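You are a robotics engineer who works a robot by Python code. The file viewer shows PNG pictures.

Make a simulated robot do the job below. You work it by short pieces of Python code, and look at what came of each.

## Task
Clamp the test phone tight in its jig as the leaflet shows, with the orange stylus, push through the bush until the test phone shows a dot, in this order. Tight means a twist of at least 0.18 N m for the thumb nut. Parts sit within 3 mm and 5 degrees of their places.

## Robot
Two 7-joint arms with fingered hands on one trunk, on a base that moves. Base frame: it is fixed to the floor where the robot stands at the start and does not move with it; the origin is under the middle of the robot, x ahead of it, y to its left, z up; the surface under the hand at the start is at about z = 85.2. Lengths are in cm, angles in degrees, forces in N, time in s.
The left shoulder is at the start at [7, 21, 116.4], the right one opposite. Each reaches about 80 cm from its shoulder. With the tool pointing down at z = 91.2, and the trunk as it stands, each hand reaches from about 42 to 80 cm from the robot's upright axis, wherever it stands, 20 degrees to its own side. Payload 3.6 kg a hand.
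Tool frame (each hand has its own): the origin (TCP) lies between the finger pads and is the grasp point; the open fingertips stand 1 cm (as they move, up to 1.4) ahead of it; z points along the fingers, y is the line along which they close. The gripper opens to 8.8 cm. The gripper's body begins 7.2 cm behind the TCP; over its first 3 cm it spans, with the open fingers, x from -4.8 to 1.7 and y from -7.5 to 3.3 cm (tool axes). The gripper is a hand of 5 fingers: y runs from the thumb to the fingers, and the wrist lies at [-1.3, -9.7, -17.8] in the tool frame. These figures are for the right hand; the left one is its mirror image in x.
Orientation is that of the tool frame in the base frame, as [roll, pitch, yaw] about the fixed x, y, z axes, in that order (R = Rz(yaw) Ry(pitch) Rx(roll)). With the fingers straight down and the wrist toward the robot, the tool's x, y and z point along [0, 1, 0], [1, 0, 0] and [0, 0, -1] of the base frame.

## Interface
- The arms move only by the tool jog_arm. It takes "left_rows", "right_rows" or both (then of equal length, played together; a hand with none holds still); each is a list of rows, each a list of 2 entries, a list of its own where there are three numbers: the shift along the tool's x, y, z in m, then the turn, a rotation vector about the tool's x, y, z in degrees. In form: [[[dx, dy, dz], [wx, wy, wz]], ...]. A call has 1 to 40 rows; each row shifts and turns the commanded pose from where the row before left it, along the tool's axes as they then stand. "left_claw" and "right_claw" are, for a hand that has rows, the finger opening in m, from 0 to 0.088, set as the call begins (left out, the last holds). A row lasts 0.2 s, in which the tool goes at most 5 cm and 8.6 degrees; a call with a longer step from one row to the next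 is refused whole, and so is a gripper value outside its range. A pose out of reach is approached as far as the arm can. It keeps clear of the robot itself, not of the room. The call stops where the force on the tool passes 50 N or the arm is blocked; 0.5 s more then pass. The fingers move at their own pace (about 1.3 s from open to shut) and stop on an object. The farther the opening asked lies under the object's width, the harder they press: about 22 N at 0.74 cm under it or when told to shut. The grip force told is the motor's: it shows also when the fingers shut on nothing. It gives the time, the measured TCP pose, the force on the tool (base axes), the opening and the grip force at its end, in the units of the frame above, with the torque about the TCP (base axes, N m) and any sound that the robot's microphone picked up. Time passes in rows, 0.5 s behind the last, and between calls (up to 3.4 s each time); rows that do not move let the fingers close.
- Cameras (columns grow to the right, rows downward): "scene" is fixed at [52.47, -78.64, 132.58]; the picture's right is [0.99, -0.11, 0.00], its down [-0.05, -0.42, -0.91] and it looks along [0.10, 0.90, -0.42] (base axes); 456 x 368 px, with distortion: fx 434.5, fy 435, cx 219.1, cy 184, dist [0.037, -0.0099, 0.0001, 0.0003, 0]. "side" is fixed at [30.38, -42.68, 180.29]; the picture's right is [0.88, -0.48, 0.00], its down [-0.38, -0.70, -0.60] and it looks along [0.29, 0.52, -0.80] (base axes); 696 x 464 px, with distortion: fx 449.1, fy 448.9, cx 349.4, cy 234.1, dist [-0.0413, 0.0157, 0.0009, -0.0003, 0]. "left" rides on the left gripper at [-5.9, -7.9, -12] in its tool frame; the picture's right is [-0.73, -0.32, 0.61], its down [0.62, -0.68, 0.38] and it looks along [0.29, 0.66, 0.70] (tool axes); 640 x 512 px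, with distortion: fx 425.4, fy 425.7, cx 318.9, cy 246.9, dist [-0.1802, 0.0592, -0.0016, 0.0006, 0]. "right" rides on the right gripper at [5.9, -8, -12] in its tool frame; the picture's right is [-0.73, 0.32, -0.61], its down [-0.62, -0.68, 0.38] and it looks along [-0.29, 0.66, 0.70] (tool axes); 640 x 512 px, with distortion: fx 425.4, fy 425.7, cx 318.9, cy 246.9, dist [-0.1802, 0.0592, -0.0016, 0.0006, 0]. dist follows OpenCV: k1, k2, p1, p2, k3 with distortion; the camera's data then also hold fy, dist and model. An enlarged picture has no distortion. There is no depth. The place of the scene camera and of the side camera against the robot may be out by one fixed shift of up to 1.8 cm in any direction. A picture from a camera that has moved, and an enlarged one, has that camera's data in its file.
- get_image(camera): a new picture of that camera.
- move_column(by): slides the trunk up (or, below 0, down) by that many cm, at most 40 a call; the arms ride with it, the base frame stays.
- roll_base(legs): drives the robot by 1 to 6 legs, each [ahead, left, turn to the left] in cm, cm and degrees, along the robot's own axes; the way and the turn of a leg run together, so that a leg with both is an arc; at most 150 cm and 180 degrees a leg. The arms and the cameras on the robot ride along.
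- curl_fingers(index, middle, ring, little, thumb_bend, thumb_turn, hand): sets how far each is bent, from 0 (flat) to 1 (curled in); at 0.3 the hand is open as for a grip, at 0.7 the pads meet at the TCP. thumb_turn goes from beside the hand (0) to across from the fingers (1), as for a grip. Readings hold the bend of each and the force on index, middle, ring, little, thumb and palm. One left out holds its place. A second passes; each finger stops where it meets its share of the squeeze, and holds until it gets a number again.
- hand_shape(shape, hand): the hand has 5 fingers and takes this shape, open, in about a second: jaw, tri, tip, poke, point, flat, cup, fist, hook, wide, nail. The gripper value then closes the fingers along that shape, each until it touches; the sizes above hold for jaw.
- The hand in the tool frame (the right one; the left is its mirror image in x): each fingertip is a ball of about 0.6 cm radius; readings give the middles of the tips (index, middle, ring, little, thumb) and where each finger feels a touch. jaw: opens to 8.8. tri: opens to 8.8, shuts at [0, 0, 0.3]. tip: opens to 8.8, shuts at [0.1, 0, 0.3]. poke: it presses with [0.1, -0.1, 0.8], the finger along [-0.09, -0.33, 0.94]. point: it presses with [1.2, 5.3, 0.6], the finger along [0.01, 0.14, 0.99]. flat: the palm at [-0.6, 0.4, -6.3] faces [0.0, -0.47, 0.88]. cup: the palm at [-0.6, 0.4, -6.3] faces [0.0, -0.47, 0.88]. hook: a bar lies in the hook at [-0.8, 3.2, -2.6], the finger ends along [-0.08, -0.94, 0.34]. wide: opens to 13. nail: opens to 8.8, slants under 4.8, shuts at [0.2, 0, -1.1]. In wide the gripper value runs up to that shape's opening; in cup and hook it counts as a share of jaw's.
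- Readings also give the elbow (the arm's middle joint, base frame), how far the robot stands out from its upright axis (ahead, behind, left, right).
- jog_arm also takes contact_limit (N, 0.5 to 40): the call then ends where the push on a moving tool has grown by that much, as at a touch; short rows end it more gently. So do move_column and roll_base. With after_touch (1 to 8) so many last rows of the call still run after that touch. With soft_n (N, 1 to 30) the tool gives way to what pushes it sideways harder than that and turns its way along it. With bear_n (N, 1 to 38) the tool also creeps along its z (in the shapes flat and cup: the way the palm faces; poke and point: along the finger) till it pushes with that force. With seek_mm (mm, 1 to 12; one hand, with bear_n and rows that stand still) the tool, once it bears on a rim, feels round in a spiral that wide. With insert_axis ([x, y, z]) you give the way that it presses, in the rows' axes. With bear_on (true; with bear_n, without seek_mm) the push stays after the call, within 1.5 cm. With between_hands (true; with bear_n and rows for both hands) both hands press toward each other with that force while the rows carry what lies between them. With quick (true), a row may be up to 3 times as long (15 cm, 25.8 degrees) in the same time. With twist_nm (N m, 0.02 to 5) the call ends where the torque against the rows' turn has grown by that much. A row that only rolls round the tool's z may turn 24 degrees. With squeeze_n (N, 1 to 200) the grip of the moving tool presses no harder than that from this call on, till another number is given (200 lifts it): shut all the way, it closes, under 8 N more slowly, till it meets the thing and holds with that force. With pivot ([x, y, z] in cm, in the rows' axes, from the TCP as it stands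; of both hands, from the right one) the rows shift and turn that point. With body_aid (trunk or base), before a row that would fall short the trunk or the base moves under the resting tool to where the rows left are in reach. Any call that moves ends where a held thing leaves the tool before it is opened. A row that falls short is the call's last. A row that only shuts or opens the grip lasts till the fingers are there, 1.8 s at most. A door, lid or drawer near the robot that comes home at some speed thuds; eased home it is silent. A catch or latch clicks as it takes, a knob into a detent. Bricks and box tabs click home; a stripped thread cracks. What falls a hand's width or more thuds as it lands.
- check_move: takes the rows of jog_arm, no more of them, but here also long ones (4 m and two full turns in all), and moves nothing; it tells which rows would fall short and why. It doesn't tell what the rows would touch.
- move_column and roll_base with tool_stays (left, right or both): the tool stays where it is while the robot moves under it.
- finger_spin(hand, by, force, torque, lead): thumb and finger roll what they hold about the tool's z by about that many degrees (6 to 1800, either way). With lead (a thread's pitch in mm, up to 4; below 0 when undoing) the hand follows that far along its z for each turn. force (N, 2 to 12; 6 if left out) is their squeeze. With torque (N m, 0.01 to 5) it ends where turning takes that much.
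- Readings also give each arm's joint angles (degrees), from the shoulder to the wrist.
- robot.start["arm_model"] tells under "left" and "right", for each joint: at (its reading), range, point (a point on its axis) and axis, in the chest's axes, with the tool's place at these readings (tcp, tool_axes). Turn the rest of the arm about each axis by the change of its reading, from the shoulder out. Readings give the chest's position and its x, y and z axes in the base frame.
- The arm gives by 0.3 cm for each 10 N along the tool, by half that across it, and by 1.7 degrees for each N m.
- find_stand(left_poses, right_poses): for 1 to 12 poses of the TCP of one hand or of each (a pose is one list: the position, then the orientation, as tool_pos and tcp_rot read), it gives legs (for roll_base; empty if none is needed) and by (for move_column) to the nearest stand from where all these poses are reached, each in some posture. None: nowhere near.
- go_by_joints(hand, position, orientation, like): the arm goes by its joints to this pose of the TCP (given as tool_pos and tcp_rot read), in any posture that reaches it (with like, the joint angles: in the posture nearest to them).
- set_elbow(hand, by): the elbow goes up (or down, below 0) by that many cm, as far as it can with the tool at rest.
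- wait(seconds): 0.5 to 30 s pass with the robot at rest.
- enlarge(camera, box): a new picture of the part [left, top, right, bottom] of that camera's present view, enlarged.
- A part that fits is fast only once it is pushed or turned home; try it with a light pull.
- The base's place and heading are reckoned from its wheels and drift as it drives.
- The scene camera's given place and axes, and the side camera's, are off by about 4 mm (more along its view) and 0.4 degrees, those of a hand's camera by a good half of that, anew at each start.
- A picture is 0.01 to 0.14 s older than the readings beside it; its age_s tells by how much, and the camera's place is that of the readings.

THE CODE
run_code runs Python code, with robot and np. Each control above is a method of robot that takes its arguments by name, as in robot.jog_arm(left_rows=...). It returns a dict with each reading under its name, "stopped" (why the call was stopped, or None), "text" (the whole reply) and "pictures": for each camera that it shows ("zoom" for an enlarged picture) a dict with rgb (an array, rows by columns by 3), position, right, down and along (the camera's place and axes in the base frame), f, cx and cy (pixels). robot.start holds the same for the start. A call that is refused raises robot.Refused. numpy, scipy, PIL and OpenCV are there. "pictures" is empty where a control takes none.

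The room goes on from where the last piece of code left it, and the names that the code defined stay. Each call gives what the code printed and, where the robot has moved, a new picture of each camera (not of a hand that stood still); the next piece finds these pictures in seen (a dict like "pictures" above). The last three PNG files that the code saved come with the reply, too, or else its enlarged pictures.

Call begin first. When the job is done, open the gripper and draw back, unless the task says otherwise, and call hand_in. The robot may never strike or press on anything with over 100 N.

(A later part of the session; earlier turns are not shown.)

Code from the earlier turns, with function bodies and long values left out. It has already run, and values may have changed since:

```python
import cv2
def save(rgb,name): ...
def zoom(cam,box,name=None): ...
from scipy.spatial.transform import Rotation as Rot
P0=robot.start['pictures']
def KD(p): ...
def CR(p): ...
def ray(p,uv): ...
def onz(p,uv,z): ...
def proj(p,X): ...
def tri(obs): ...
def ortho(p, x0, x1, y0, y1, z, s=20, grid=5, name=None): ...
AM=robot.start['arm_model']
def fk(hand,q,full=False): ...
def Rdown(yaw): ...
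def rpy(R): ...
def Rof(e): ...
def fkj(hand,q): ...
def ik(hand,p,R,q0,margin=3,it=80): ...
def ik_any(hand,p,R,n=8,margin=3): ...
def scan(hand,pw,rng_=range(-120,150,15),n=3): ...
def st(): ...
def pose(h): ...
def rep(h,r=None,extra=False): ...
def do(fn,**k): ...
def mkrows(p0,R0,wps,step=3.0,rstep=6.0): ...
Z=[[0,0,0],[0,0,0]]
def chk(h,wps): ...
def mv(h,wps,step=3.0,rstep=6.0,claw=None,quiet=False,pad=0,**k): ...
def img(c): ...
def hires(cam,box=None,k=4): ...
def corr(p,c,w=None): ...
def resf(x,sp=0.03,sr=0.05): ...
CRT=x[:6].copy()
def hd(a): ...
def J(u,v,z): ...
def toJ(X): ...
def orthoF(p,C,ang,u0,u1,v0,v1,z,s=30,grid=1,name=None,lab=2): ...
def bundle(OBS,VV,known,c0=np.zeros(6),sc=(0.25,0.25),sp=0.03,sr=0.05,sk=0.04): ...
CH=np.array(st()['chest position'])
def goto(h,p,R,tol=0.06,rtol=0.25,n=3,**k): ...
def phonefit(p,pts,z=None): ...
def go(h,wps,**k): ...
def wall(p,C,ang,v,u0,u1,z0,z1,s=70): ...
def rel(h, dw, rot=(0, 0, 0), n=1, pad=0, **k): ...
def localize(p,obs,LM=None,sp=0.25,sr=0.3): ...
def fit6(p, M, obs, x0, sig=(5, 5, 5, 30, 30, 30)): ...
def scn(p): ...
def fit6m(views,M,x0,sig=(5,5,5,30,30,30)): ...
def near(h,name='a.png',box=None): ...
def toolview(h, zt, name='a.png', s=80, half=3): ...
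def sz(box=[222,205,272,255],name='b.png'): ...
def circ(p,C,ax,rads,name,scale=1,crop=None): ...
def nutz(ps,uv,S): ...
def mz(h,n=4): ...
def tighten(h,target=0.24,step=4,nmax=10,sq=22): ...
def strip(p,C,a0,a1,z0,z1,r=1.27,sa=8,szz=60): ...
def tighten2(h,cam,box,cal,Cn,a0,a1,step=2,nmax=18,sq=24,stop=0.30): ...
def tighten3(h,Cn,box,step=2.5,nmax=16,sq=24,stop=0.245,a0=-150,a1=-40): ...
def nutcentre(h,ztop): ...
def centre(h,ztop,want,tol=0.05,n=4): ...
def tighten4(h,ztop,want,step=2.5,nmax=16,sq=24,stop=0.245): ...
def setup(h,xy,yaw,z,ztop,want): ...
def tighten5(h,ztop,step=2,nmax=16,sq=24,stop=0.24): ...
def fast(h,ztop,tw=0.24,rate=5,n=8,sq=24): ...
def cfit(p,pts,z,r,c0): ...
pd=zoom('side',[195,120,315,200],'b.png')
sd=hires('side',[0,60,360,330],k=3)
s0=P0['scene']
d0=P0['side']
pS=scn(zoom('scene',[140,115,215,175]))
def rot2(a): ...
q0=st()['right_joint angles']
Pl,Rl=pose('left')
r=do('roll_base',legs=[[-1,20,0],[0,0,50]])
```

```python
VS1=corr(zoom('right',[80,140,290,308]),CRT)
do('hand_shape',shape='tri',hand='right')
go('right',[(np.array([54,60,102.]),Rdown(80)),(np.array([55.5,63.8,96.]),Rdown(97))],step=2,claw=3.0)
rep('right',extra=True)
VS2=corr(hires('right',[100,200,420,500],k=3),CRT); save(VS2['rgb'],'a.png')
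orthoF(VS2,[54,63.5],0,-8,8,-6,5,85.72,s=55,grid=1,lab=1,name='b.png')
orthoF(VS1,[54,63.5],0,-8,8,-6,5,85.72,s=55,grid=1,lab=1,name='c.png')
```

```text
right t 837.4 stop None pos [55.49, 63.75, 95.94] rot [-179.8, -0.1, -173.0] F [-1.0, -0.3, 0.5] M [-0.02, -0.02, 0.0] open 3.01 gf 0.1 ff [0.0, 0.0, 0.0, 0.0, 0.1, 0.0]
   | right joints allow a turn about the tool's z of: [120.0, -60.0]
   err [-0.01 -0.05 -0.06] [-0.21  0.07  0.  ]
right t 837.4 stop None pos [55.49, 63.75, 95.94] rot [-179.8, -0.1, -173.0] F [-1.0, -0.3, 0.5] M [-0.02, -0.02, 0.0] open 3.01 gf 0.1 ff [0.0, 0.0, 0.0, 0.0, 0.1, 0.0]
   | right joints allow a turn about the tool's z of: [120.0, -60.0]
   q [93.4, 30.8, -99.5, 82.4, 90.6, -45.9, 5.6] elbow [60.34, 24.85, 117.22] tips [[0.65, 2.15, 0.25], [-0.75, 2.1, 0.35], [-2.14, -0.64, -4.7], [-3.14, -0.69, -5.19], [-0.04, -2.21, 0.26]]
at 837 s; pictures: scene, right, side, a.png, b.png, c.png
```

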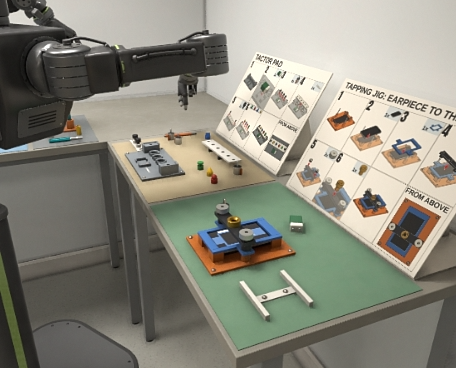

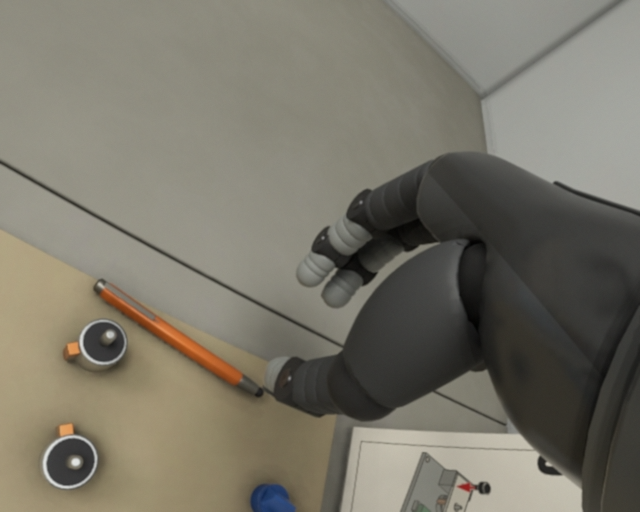

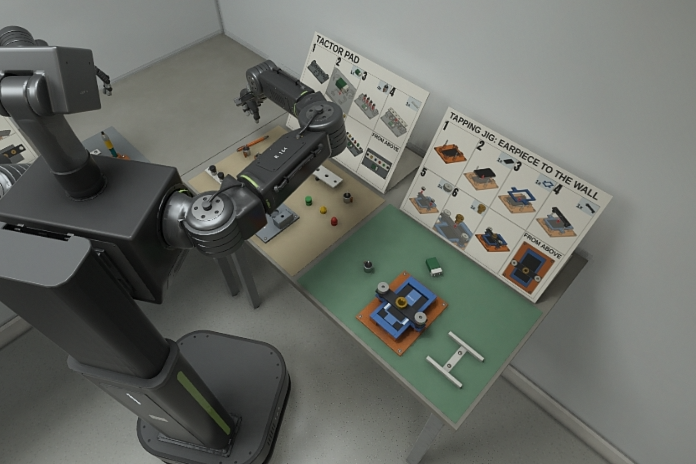

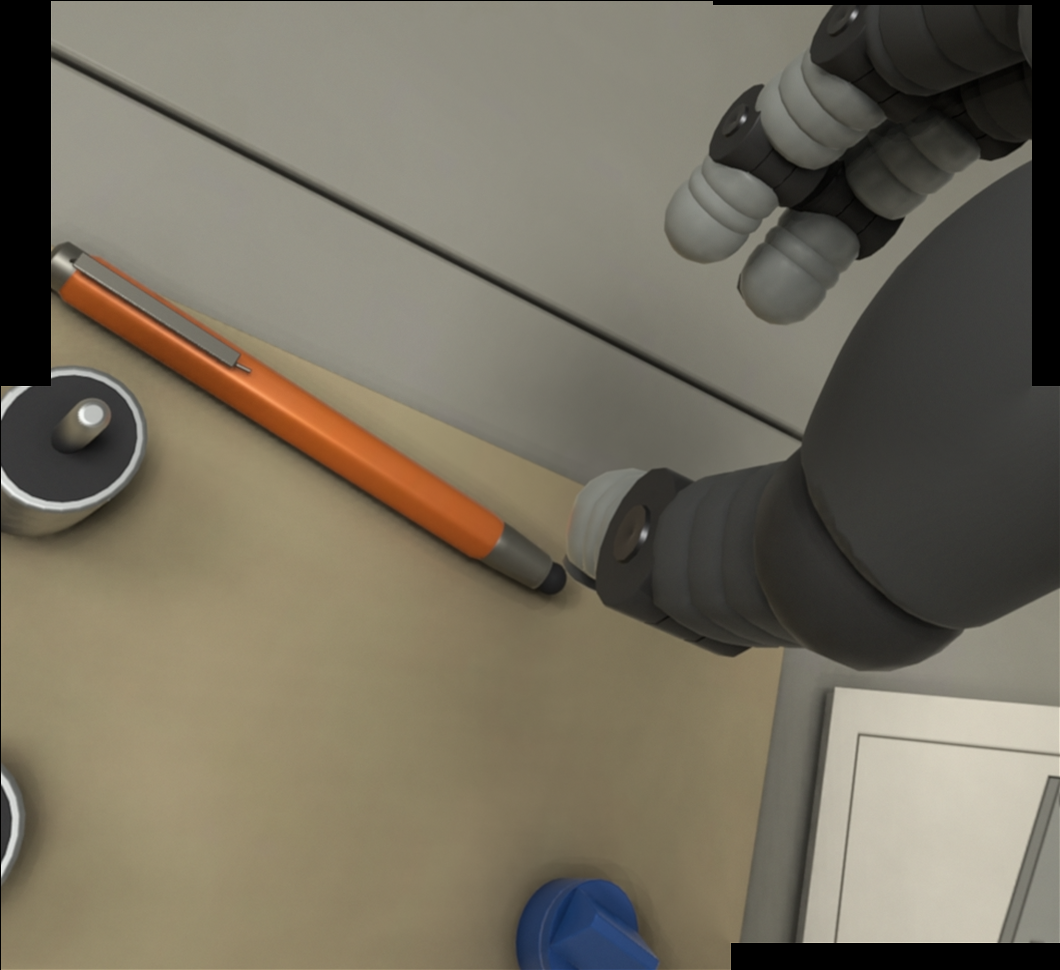

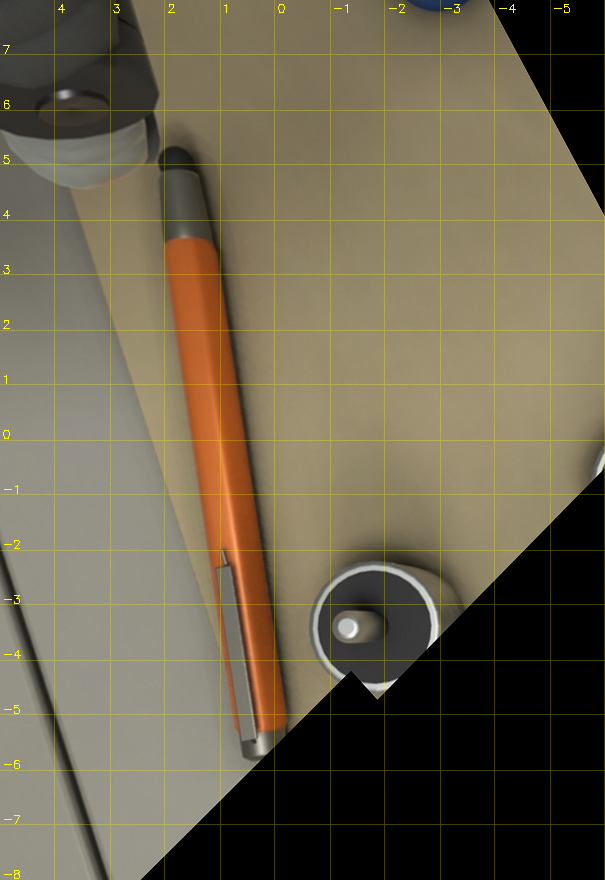

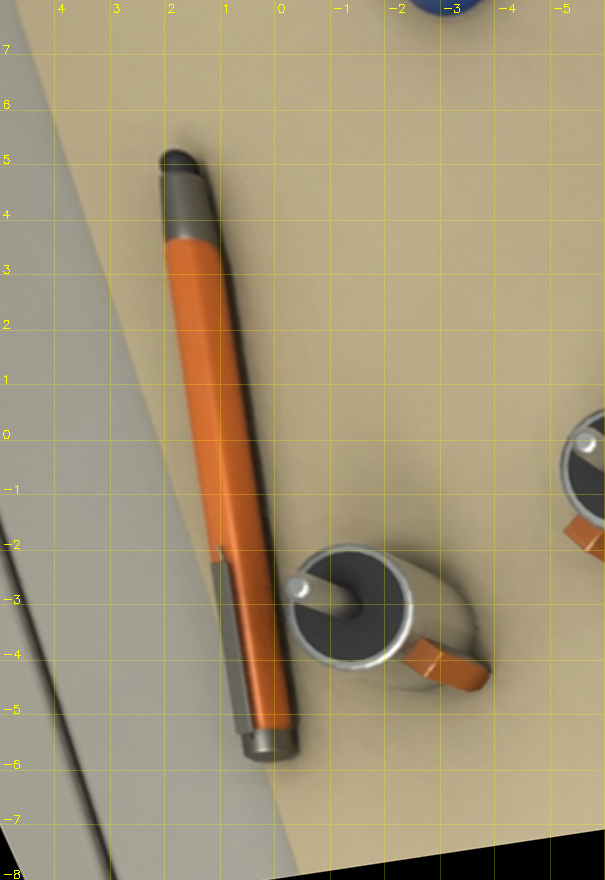

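```python
SE=np.array([48.2,63.65,85.73]); SH=8.4; SG=4.75
G=SE+SG*hd(SH); RS=Rdown(SH+90)
go('right',[(np.r_[G[:2],93.0],RS)],step=1.5,claw=2.2)
goto('right',np.r_[G[:2],89.3],RS,step=0.8,contact_limit=3,n=1)
rep('right',extra=True)
p=corr(hires('right',[80,200,420,470],k=3),CRT); save(p['rgb'],'a.png'); VS3=p
orthoF(p,G,SH,-6,7.5,-5,4,85.73,s=55,grid=1,lab=1,name='b.png')
pS=scn(zoom('scene',[155,110,205,150])); save(cv2.resize(pS['rgb'],None,fx=2,fy=2,interpolation=cv2.INTER_CUBIC),'c.png')
```

```text
right t 838.6 stop None pos [52.91, 64.41, 93.01] rot [-180.0, 0.1, -171.6] F [1.1, 0.2, 0.4] M [0.0, -0.01, 0.01] open 2.05 gf 0.1 ff [0.1, 0.0, 0.1, 0.0, 0.0, 0.1]
   | right joints allow a turn about the tool's z of: [120.0, -60.0]
   err [0.01 0.07 0.01] [ 0.01 -0.1   0.  ]
right t 841.3 stop None pos [53.02, 64.37, 89.34] rot [-180.0, 0.1, -171.6] F [-0.2, 0.0, -0.3] M [-0.01, 0.01, -0.01] open 2.09 gf 0.0 ff [0.0, 0.0, 0.0, 0.0, 0.0, 0.0]
   | right joints allow a turn about the tool's z of: [120.0, -60.0]
   err [0.12 0.03 0.04] [ 0.01 -0.1   0.  ]
right t 841.3 stop None pos [53.02, 64.37, 89.34] rot [-180.0, 0.1, -171.6] F [-0.2, 0.0, -0.3] M [-0.01, 0.01, -0.01] open 2.09 gf 0.0 ff [0.0, 0.0, 0.0, 0.0, 0.0, 0.0]
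   | right joints allow a turn about the tool's z of: [120.0, -60.0]
   q [87.3, 27.7, -102.9, 82.0, 83.5, -38.8, 9.6] elbow [59.97, 26.46, 114.36] tips [[0.7, 1.73, 0.36], [-0.71, 1.71, 0.29], [-2.06, -0.59, -4.55], [-2.88, -0.78, -5.21], [0.0, -1.82, 0.28]]
at 841 s; pictures: scene, right, side, a.png, b.png, c.png
```

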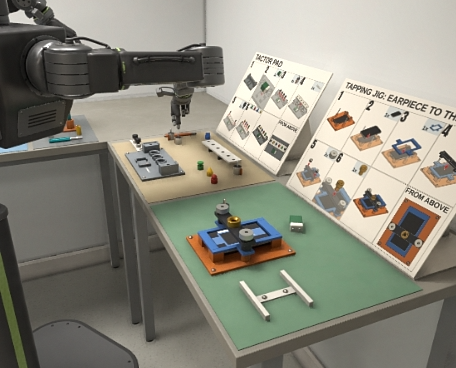

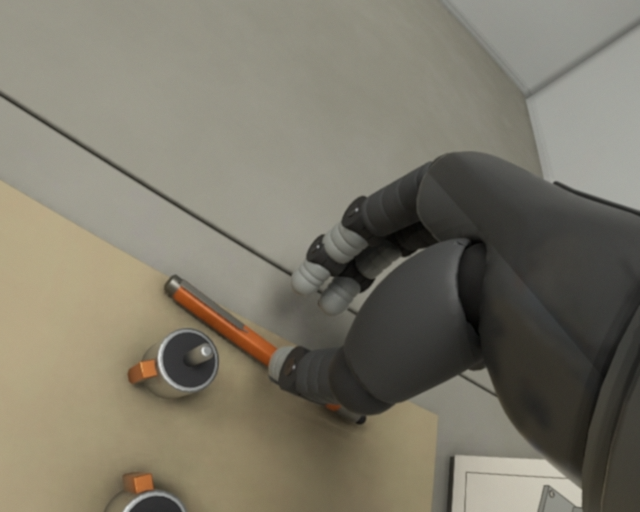

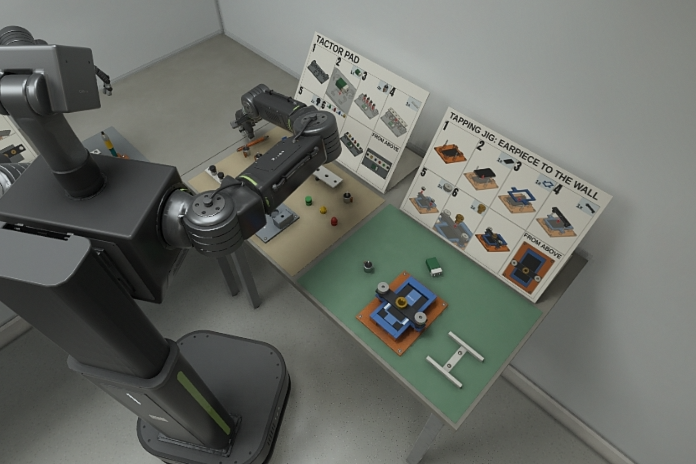

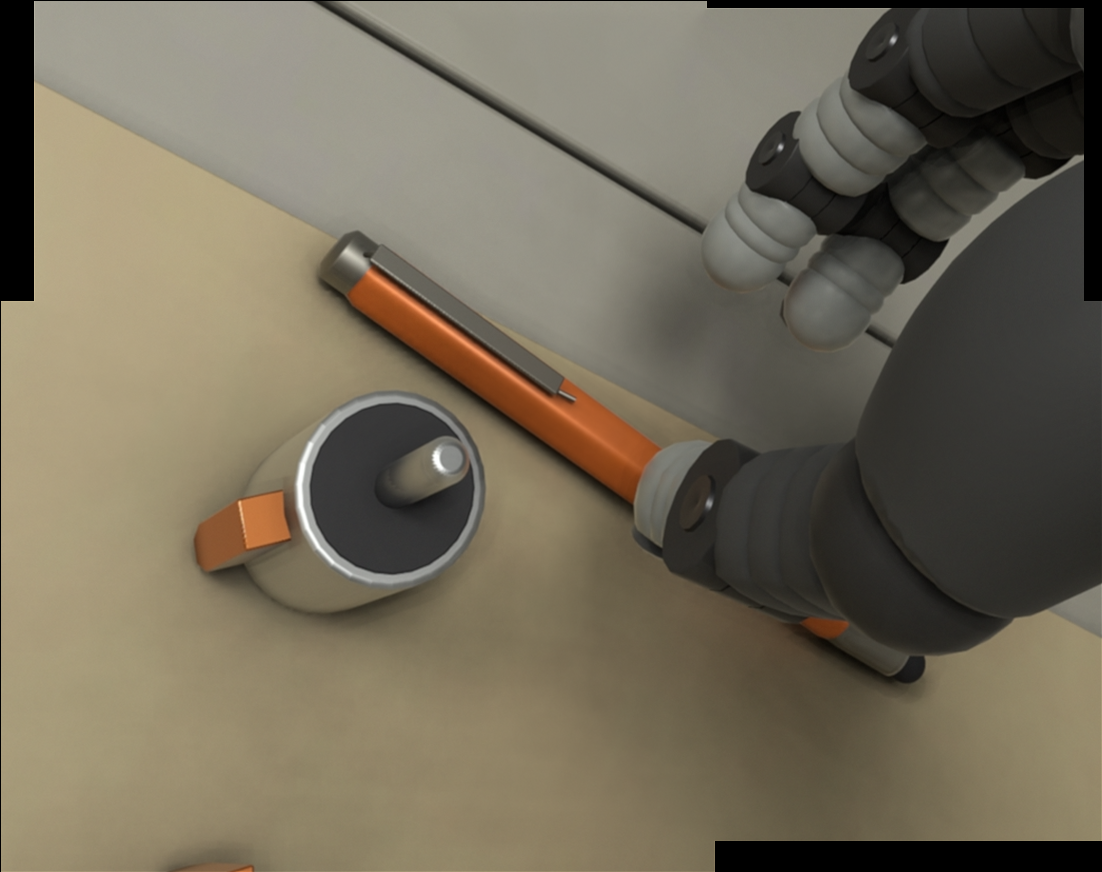

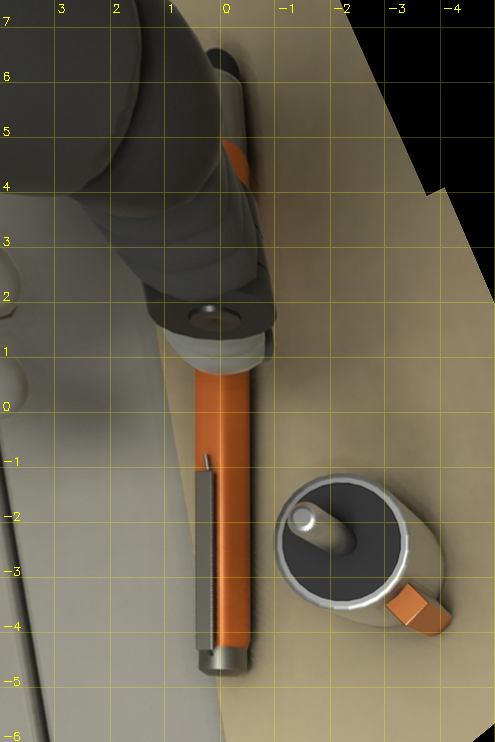

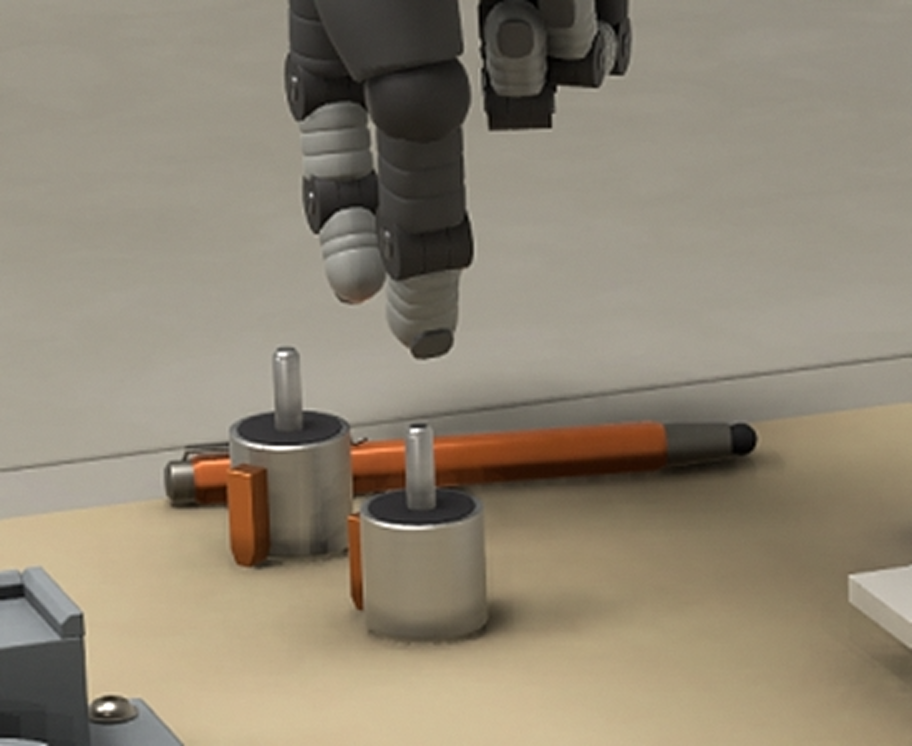

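```python
STY_REF=pS
SG=4.45; G=SE+SG*hd(SH)
goto('right',np.r_[G[:2],87.2],RS,step=0.5,contact_limit=2.5,n=1)
r=rel('right',[0,0,-1.3],n=10,contact_limit=2.5)
rep('right',extra=True)
q=toolview('right',pose('right')[0][2]-85.73,name='a.png',s=60,half=5)
pS=scn(zoom('scene',[155,112,205,152])); save(cv2.resize(pS['rgb'],None,fx=2,fy=2,interpolation=cv2.INTER_CUBIC),'c.png')
```

```text
right t 843.4 stop None pos [52.57, 64.51, 87.35] rot [-180.0, 0.1, -171.6] F [0.3, -0.6, -0.7] M [-0.03, 0.01, 0.02] open 2.09 gf 0.1 ff [0.0, 0.0, 0.0, 0.0, 0.0, 0.0]
   | right joints allow a turn about the tool's z of: [120.0, -60.0]
   err [-0.03  0.21  0.15] [ 0.01 -0.1   0.  ]
right t 846.3 stop stopped in row 10 (right hand): the force on the tool changed by as much as was asked; the commanded pose now lies on the row's line, as far along as the tool got pos [52.68, 64.37, 86.24] rot [-180.0, 0.1, -171.6] F [-0.7, -1.1, 0.5] M [0.02, 0.01, -0.02] open 2.09 gf 0.1 ff [0.0, 0.1, 0.0, 0.1, 0.0, 0.0]
   | right joints allow a turn about the tool's z of: [120.0, -60.0]
   | stopped in row 10 (right hand): the force on the tool changed by as much as was asked; the commanded pose now lies on the row's line, as far along as the tool got
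right t 846.3 stop stopped in row 10 (right hand): the force on the tool changed by as much as was asked; the commanded pose now lies on the row's line, as far along as the tool got pos [52.68, 64.37, 86.24] rot [-180.0, 0.1, -171.6] F [-0.7, -1.1, 0.5] M [0.02, 0.01, -0.02] open 2.09 gf 0.1 ff [0.0, 0.1, 0.0, 0.1, 0.0, 0.0]
   | right joints allow a turn about the tool's z of: [120.0, -60.0]
   | stopped in row 10 (right hand): the force on the tool changed by as much as was asked; the commanded pose now lies on the row's line, as far along as the tool got
   q [84.4, 26.2, -104.4, 79.7, 81.6, -35.7, 9.8] elbow [59.53, 27.13, 113.33] tips [[0.7, 1.73, 0.36], [-0.71, 1.71, 0.29], [-2.06, -0.59, -4.55], [-2.88, -0.78, -5.21], [-0.04, -1.76, 0.27]]
at 846 s; pictures: scene, right, side, a.png, c.png
```

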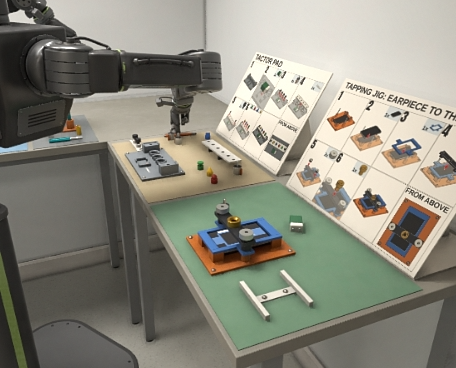

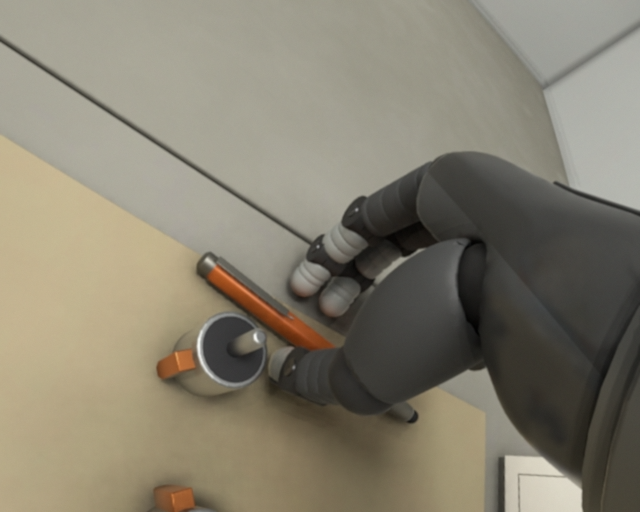

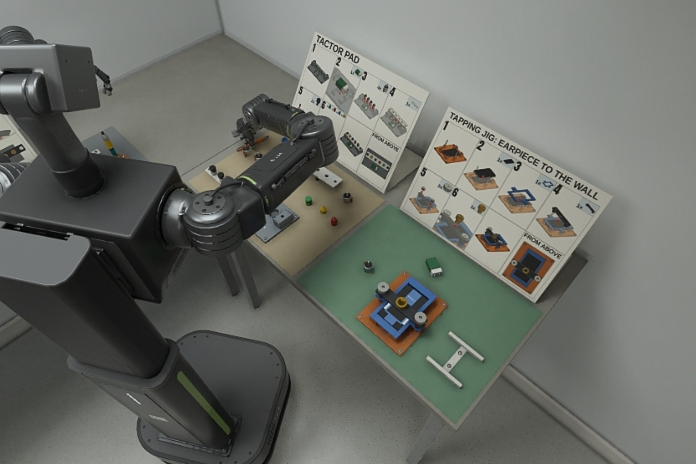

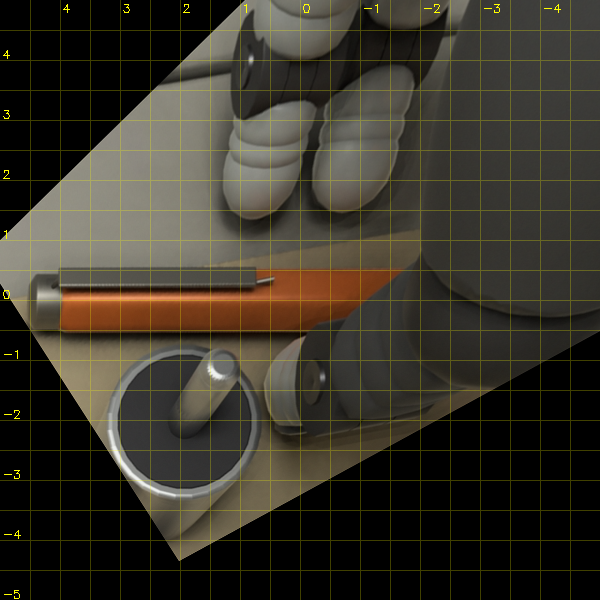

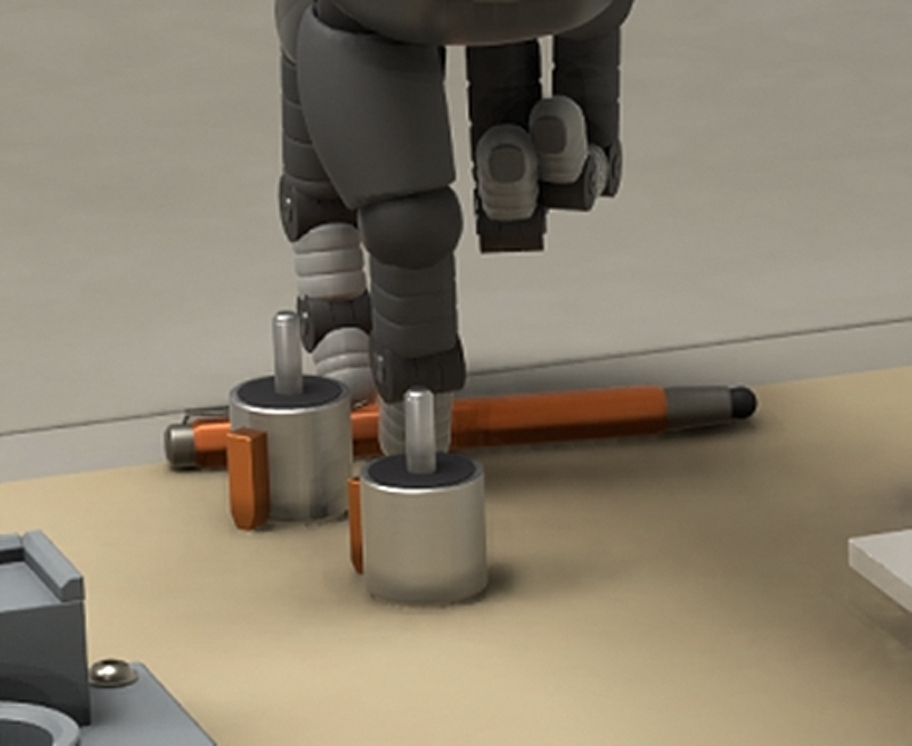

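```python
do('jog_arm',right_rows=[Z]*3,bear_n=2); rep('right',extra=True)
do('jog_arm',right_rows=[Z]*6,right_claw=0.0,squeeze_n=10,bear_n=2); rep('right',extra=True)
PG,RG=pose('right')
q=toolview('right',pose('right')[0][2]-85.73,name='a.png',s=60,half=5)
rel('right',[0,0,0.7],n=3,pad=2)
rep('right',extra=True)
q=toolview('right',PG[2]-85.73,name='b.png',s=60,half=5)
pS=scn(zoom('scene',[155,112,205,152])); save(cv2.resize(pS['rgb'],None,fx=2,fy=2,interpolation=cv2.INTER_CUBIC),'c.png')
```

```text
right t 847.2 stop None pos [52.67, 64.36, 86.22] rot [-180.0, 0.1, -171.6] F [0.0, -0.8, 2.1] M [-0.09, -0.01, -0.02] open 2.08 gf 0.1 ff [0.0, 0.0, 0.0, 0.0, 2.6, 0.0]
   | right joints allow a turn about the tool's z of: [120.0, -60.0]
   q [84.3, 26.1, -104.4, 79.5, 81.6, -35.7, 9.7] elbow [59.53, 27.13, 113.33] tips [[0.7, 1.73, 0.36], [-0.71, 1.71, 0.29], [-2.06, -0.59, -4.55], [-2.88, -0.78, -5.21], [0.07, -1.79, 0.15]]
right t 849.2 stop None pos [52.68, 64.48, 86.29] rot [-180.0, 0.1, -171.6] F [0.4, -0.2, 2.8] M [-0.03, 0.01, -0.01] open 0.0 gf 5.6 ff [4.3, 1.4, 0.0, 0.0, 5.6, 0.0]
   | right joints allow a turn about the tool's z of: [120.0, -60.0]
   q [84.4, 26.1, -104.3, 79.6, 81.6, -35.8, 9.9] elbow [59.53, 27.13, 113.33] tips [[0.81, 0.43, 0.39], [-0.66, 0.5, 0.31], [-2.09, -0.46, -5.03], [-2.97, -0.73, -5.52], [0.03, -1.13, 0.28]]
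right t 850.8 stop None pos [52.75, 64.45, 87.01] rot [-180.0, 0.1, -171.6] F [0.4, -0.9, 0.2] M [-0.04, 0.01, 0.01] open 0.0 gf 10.1 ff [0.0, 0.0, 0.1, 0.1, 0.0, 0.0]
   | right joints allow a turn about the tool's z of: [120.0, -60.0]
right t 850.8 stop None pos [52.75, 64.45, 87.01] rot [-180.0, 0.1, -171.6] F [0.4, -0.9, 0.2] M [-0.04, 0.01, 0.01] open 0.0 gf 10.1 ff [0.0, 0.0, 0.1, 0.1, 0.0, 0.0]
   | right joints allow a turn about the tool's z of: [120.0, -60.0]
   q [85.0, 26.4, -104.0, 80.2, 81.8, -36.5, 10.0] elbow [59.14, 27.19, 113.24] tips [[0.72, 0.19, 0.28], [-0.81, 0.28, 0.19], [-2.08, -0.38, -5.2], [-3.08, -0.48, -5.68], [0.02, -0.25, 0.13]]
at 851 s; pictures: scene, right, side, a.png, b.png, c.png
```

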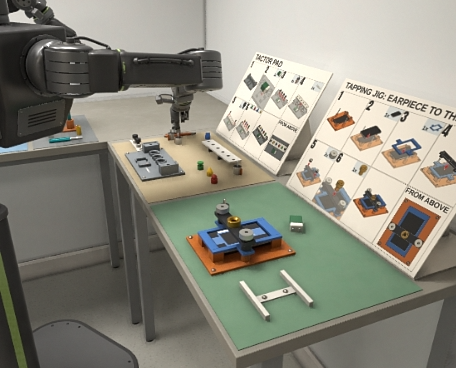

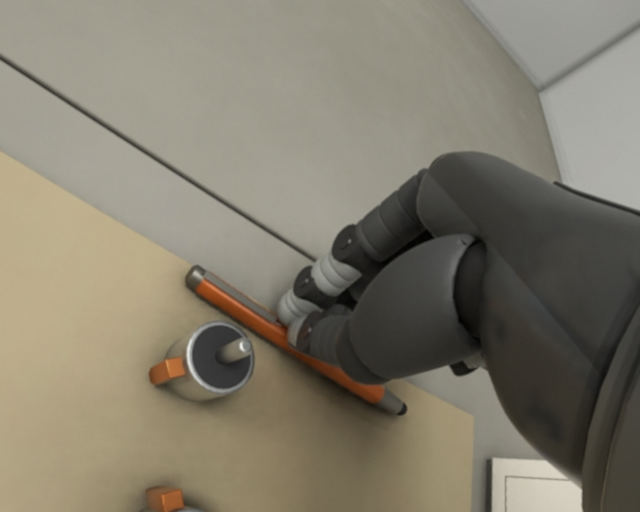

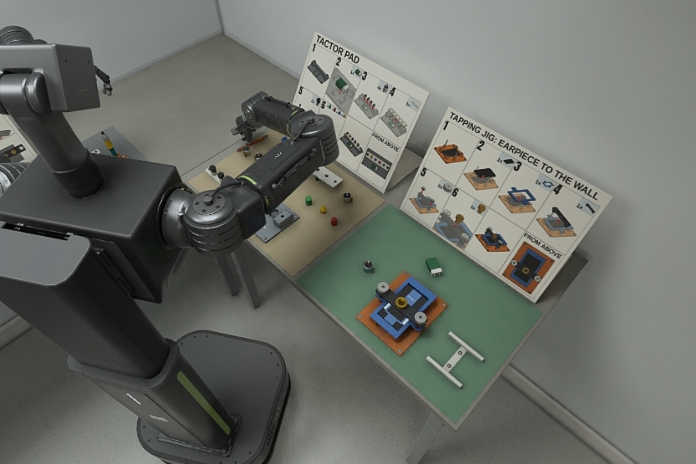

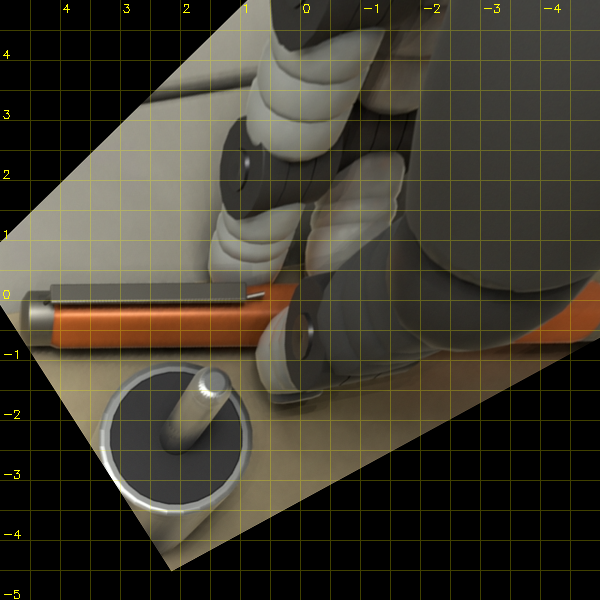

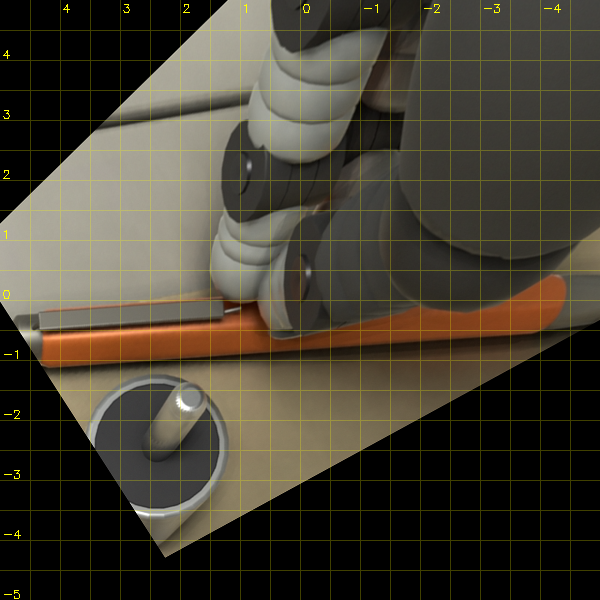

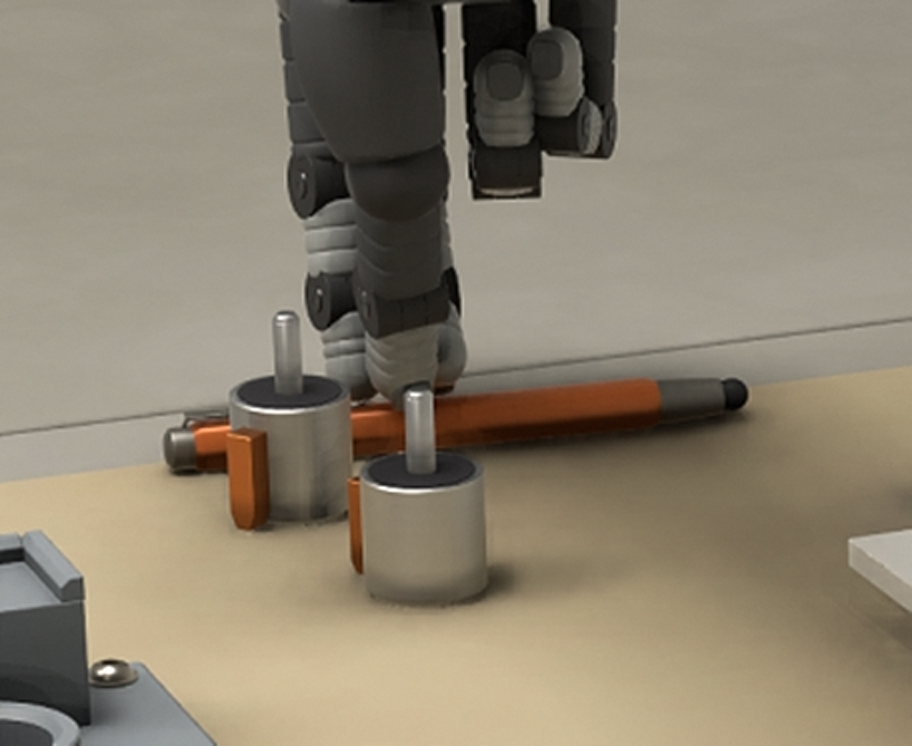

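```python
rel('right',[0,0,4],n=4)
do('hand_shape',shape='nail',hand='right'); rep('right',extra=True)
do('jog_arm',right_rows=[Z]*2,right_claw=0.021); rep('right',extra=True)
p=corr(hires('right',[80,200,420,470],k=3),CRT); save(p['rgb'],'a.png'); VS3=p
orthoF(p,G,SH,-6,7.5,-5,4,85.73,s=55,grid=1,lab=1,name='b.png')
pS=scn(zoom('scene',[155,100,205,140])); save(cv2.resize(pS['rgb'],None,fx=2,fy=2,interpolation=cv2.INTER_CUBIC),'c.png')
```

```text
right t 852.2 stop None pos [52.69, 64.49, 90.98] rot [179.9, 0.1, -171.6] F [0.2, -0.3, -0.3] M [0.02, 0.01, -0.03] open 0.0 gf 9.5 ff [0.0, 0.0, 0.1, 0.0, 0.0, 0.0]
   | right joints allow a turn about the tool's z of: [120.0, -60.0]
right t 853.1 stop None pos [52.7, 64.49, 90.96] rot [-180.0, 0.1, -171.6] F [0.3, 0.9, 1.0] M [0.02, 0.0, 0.05] open 7.94 gf 0.1 ff [0.0, 0.0, 0.0, 0.0, 0.1, 0.0]
   q [88.5, 27.9, -101.7, 82.9, 83.8, -40.7, 10.0] elbow [59.72, 26.4, 115.29] tips [[0.19, 4.51, 0.3], [-0.81, -0.42, -3.9], [-2.04, -0.49, -4.98], [-3.07, -0.69, -5.49], [-0.01, -4.7, 0.24]]
right t 855.4 stop None pos [52.7, 64.49, 90.96] rot [-180.0, 0.1, -171.6] F [0.2, 0.2, -0.6] M [-0.03, 0.02, -0.03] open 2.17 gf 0.1 ff [0.0, 0.1, 0.0, 0.0, 0.1, 0.0]
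   | right joints allow a turn about the tool's z of: [120.0, -60.0]
   q [88.5, 27.9, -101.7, 82.9, 83.8, -40.7, 10.0] elbow [59.72, 26.4, 115.29] tips [[0.21, 1.66, -1.16], [-0.74, -0.31, -3.9], [-2.16, -0.69, -4.71], [-3.12, -0.74, -5.21], [0.21, -1.66, -1.21]]
at 855 s; pictures: scene, right, side, a.png, b.png, c.png
```

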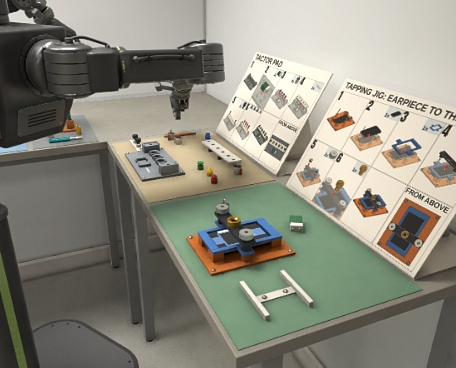

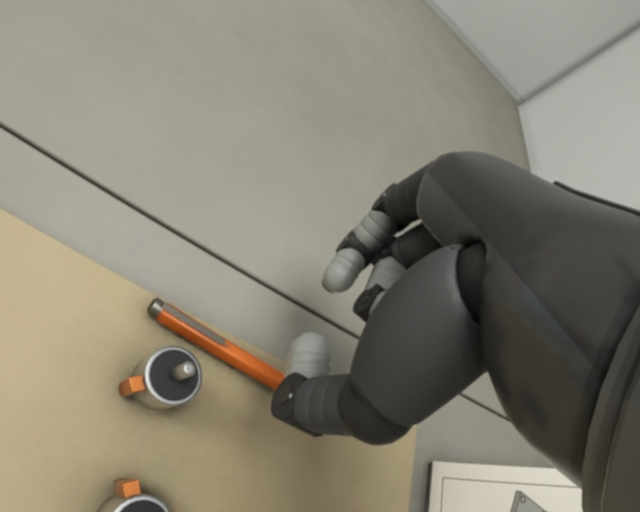

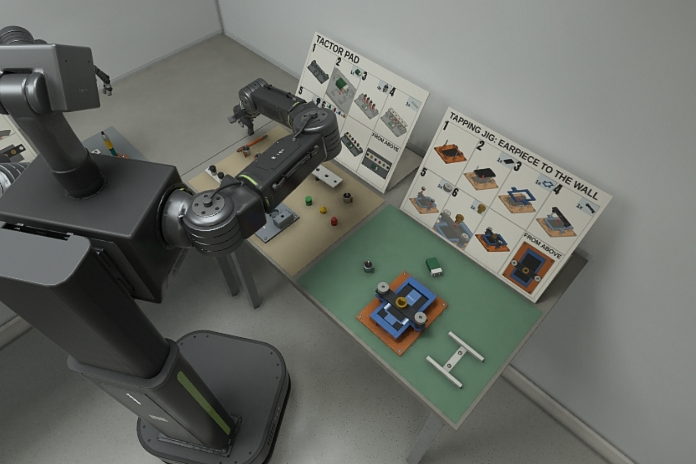

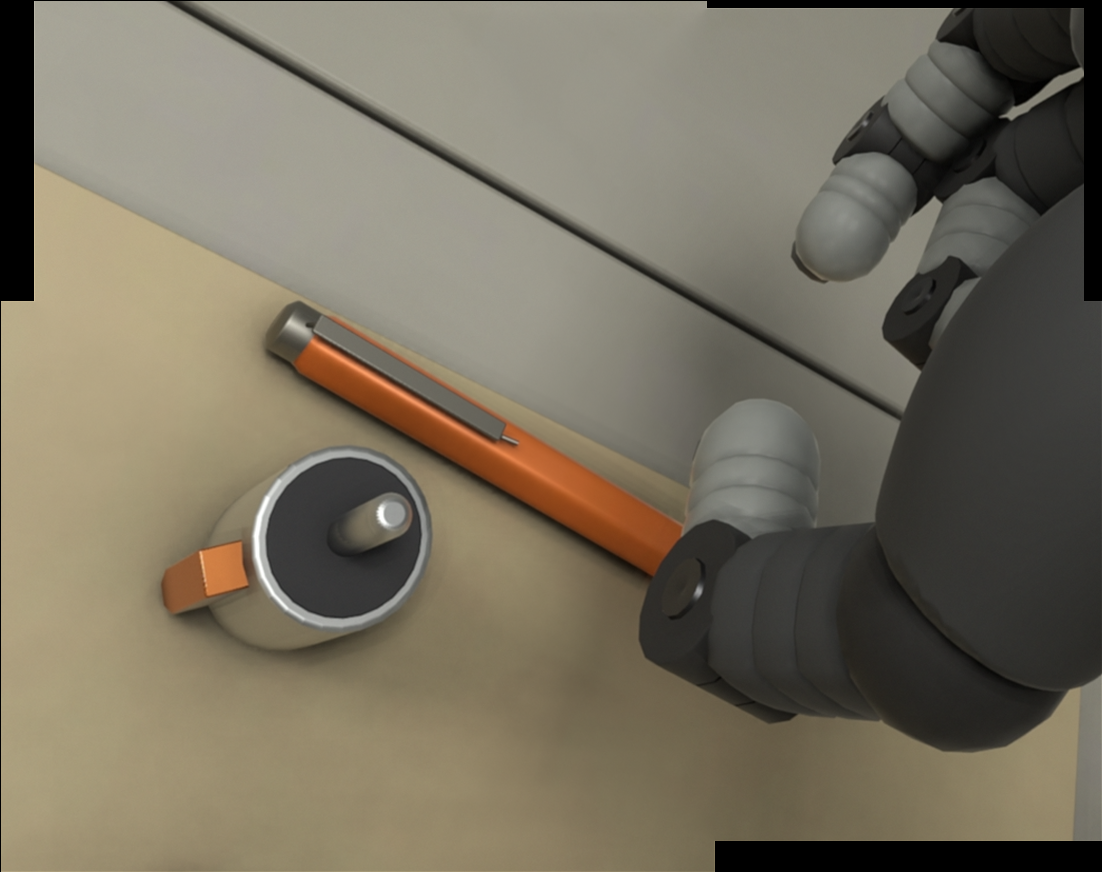

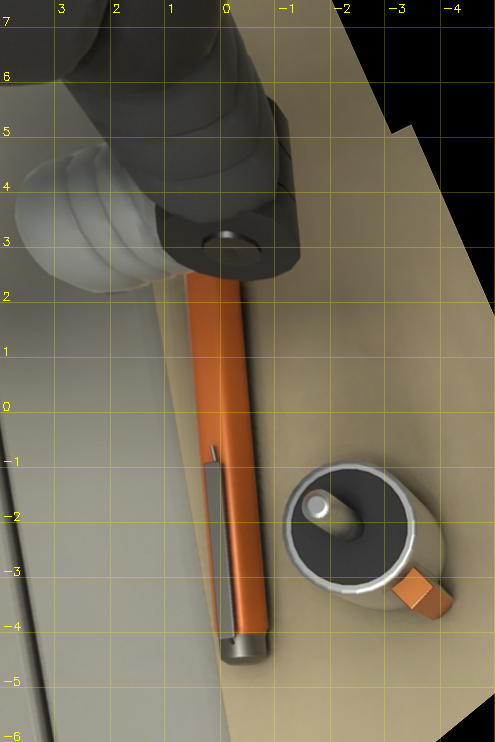

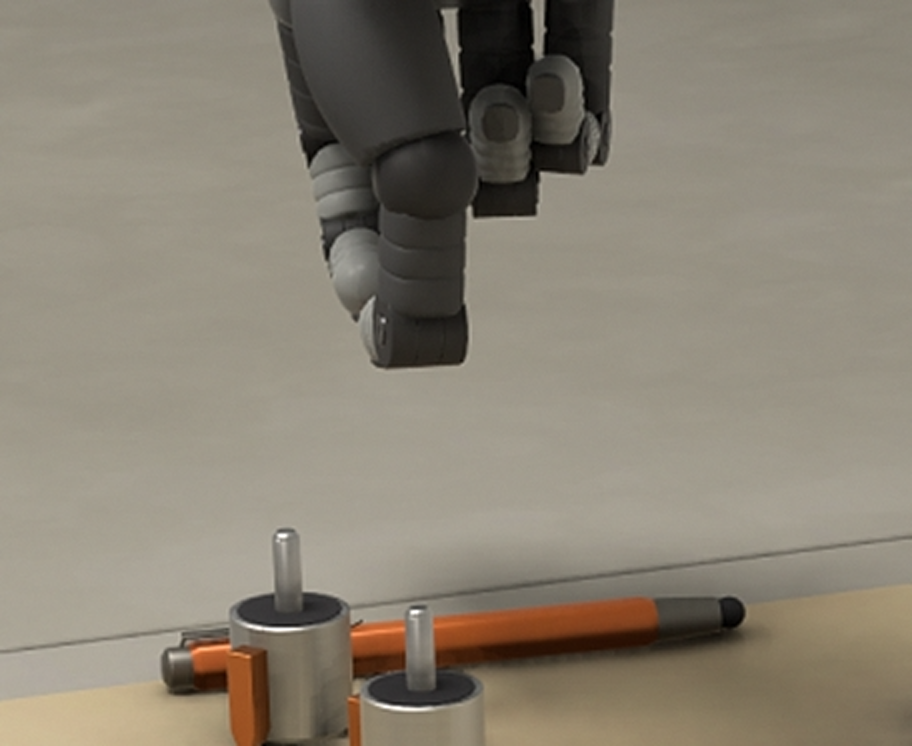

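```python
SH2=13.1; RS=Rdown(SH2+90)
PIN=G+(-0.15)*hd(SH)+(-0.05)*hd(SH+90); G2=PIN+0.2*hd(SH2)
goto('right',np.r_[G2[:2],88.5],RS,step=0.7,contact_limit=2.5,n=1)
q=toolview('right',pose('right')[0][2]-85.73,name='a.png',s=60,half=5)
goto('right',np.r_[G2[:2],86.0],RS,step=0.4,contact_limit=2.5,n=1)
q=toolview('right',pose('right')[0][2]-85.73,name='b.png',s=60,half=5)
pS=scn(zoom('scene',[155,112,205,152])); save(cv2.resize(pS['rgb'],None,fx=2,fy=2,interpolation=cv2.INTER_CUBIC),'c.png')
```

```text
right t 857.5 stop None pos [52.71, 64.3, 88.51] rot [-179.8, 0.1, -166.9] F [-0.4, -0.3, 0.1] M [0.0, 0.04, -0.02] open 2.19 gf 0.2 ff [0.0, 0.0, 0.0, 0.0, 0.1, 0.0]
   | right joints allow a turn about the tool's z of: [130.0, -60.0]
   err [0.05 0.03 0.01] [-0.17 -0.14 -0.  ]
right t 860.1 stop None pos [52.64, 64.38, 86.07] rot [179.6, -0.1, -166.8] F [0.1, -1.0, -0.9] M [0.03, 0.01, -0.03] open 2.19 gf 0.0 ff [0.0, 0.0, 0.0, 0.1, 0.0, 0.0]
   | right joints allow a turn about the tool's z of: [0.0, -60.0]
   err [-0.02  0.11  0.07] [0.37 0.19 0.1 ]
at 860 s; pictures: scene, right, side, a.png, b.png, c.png
```

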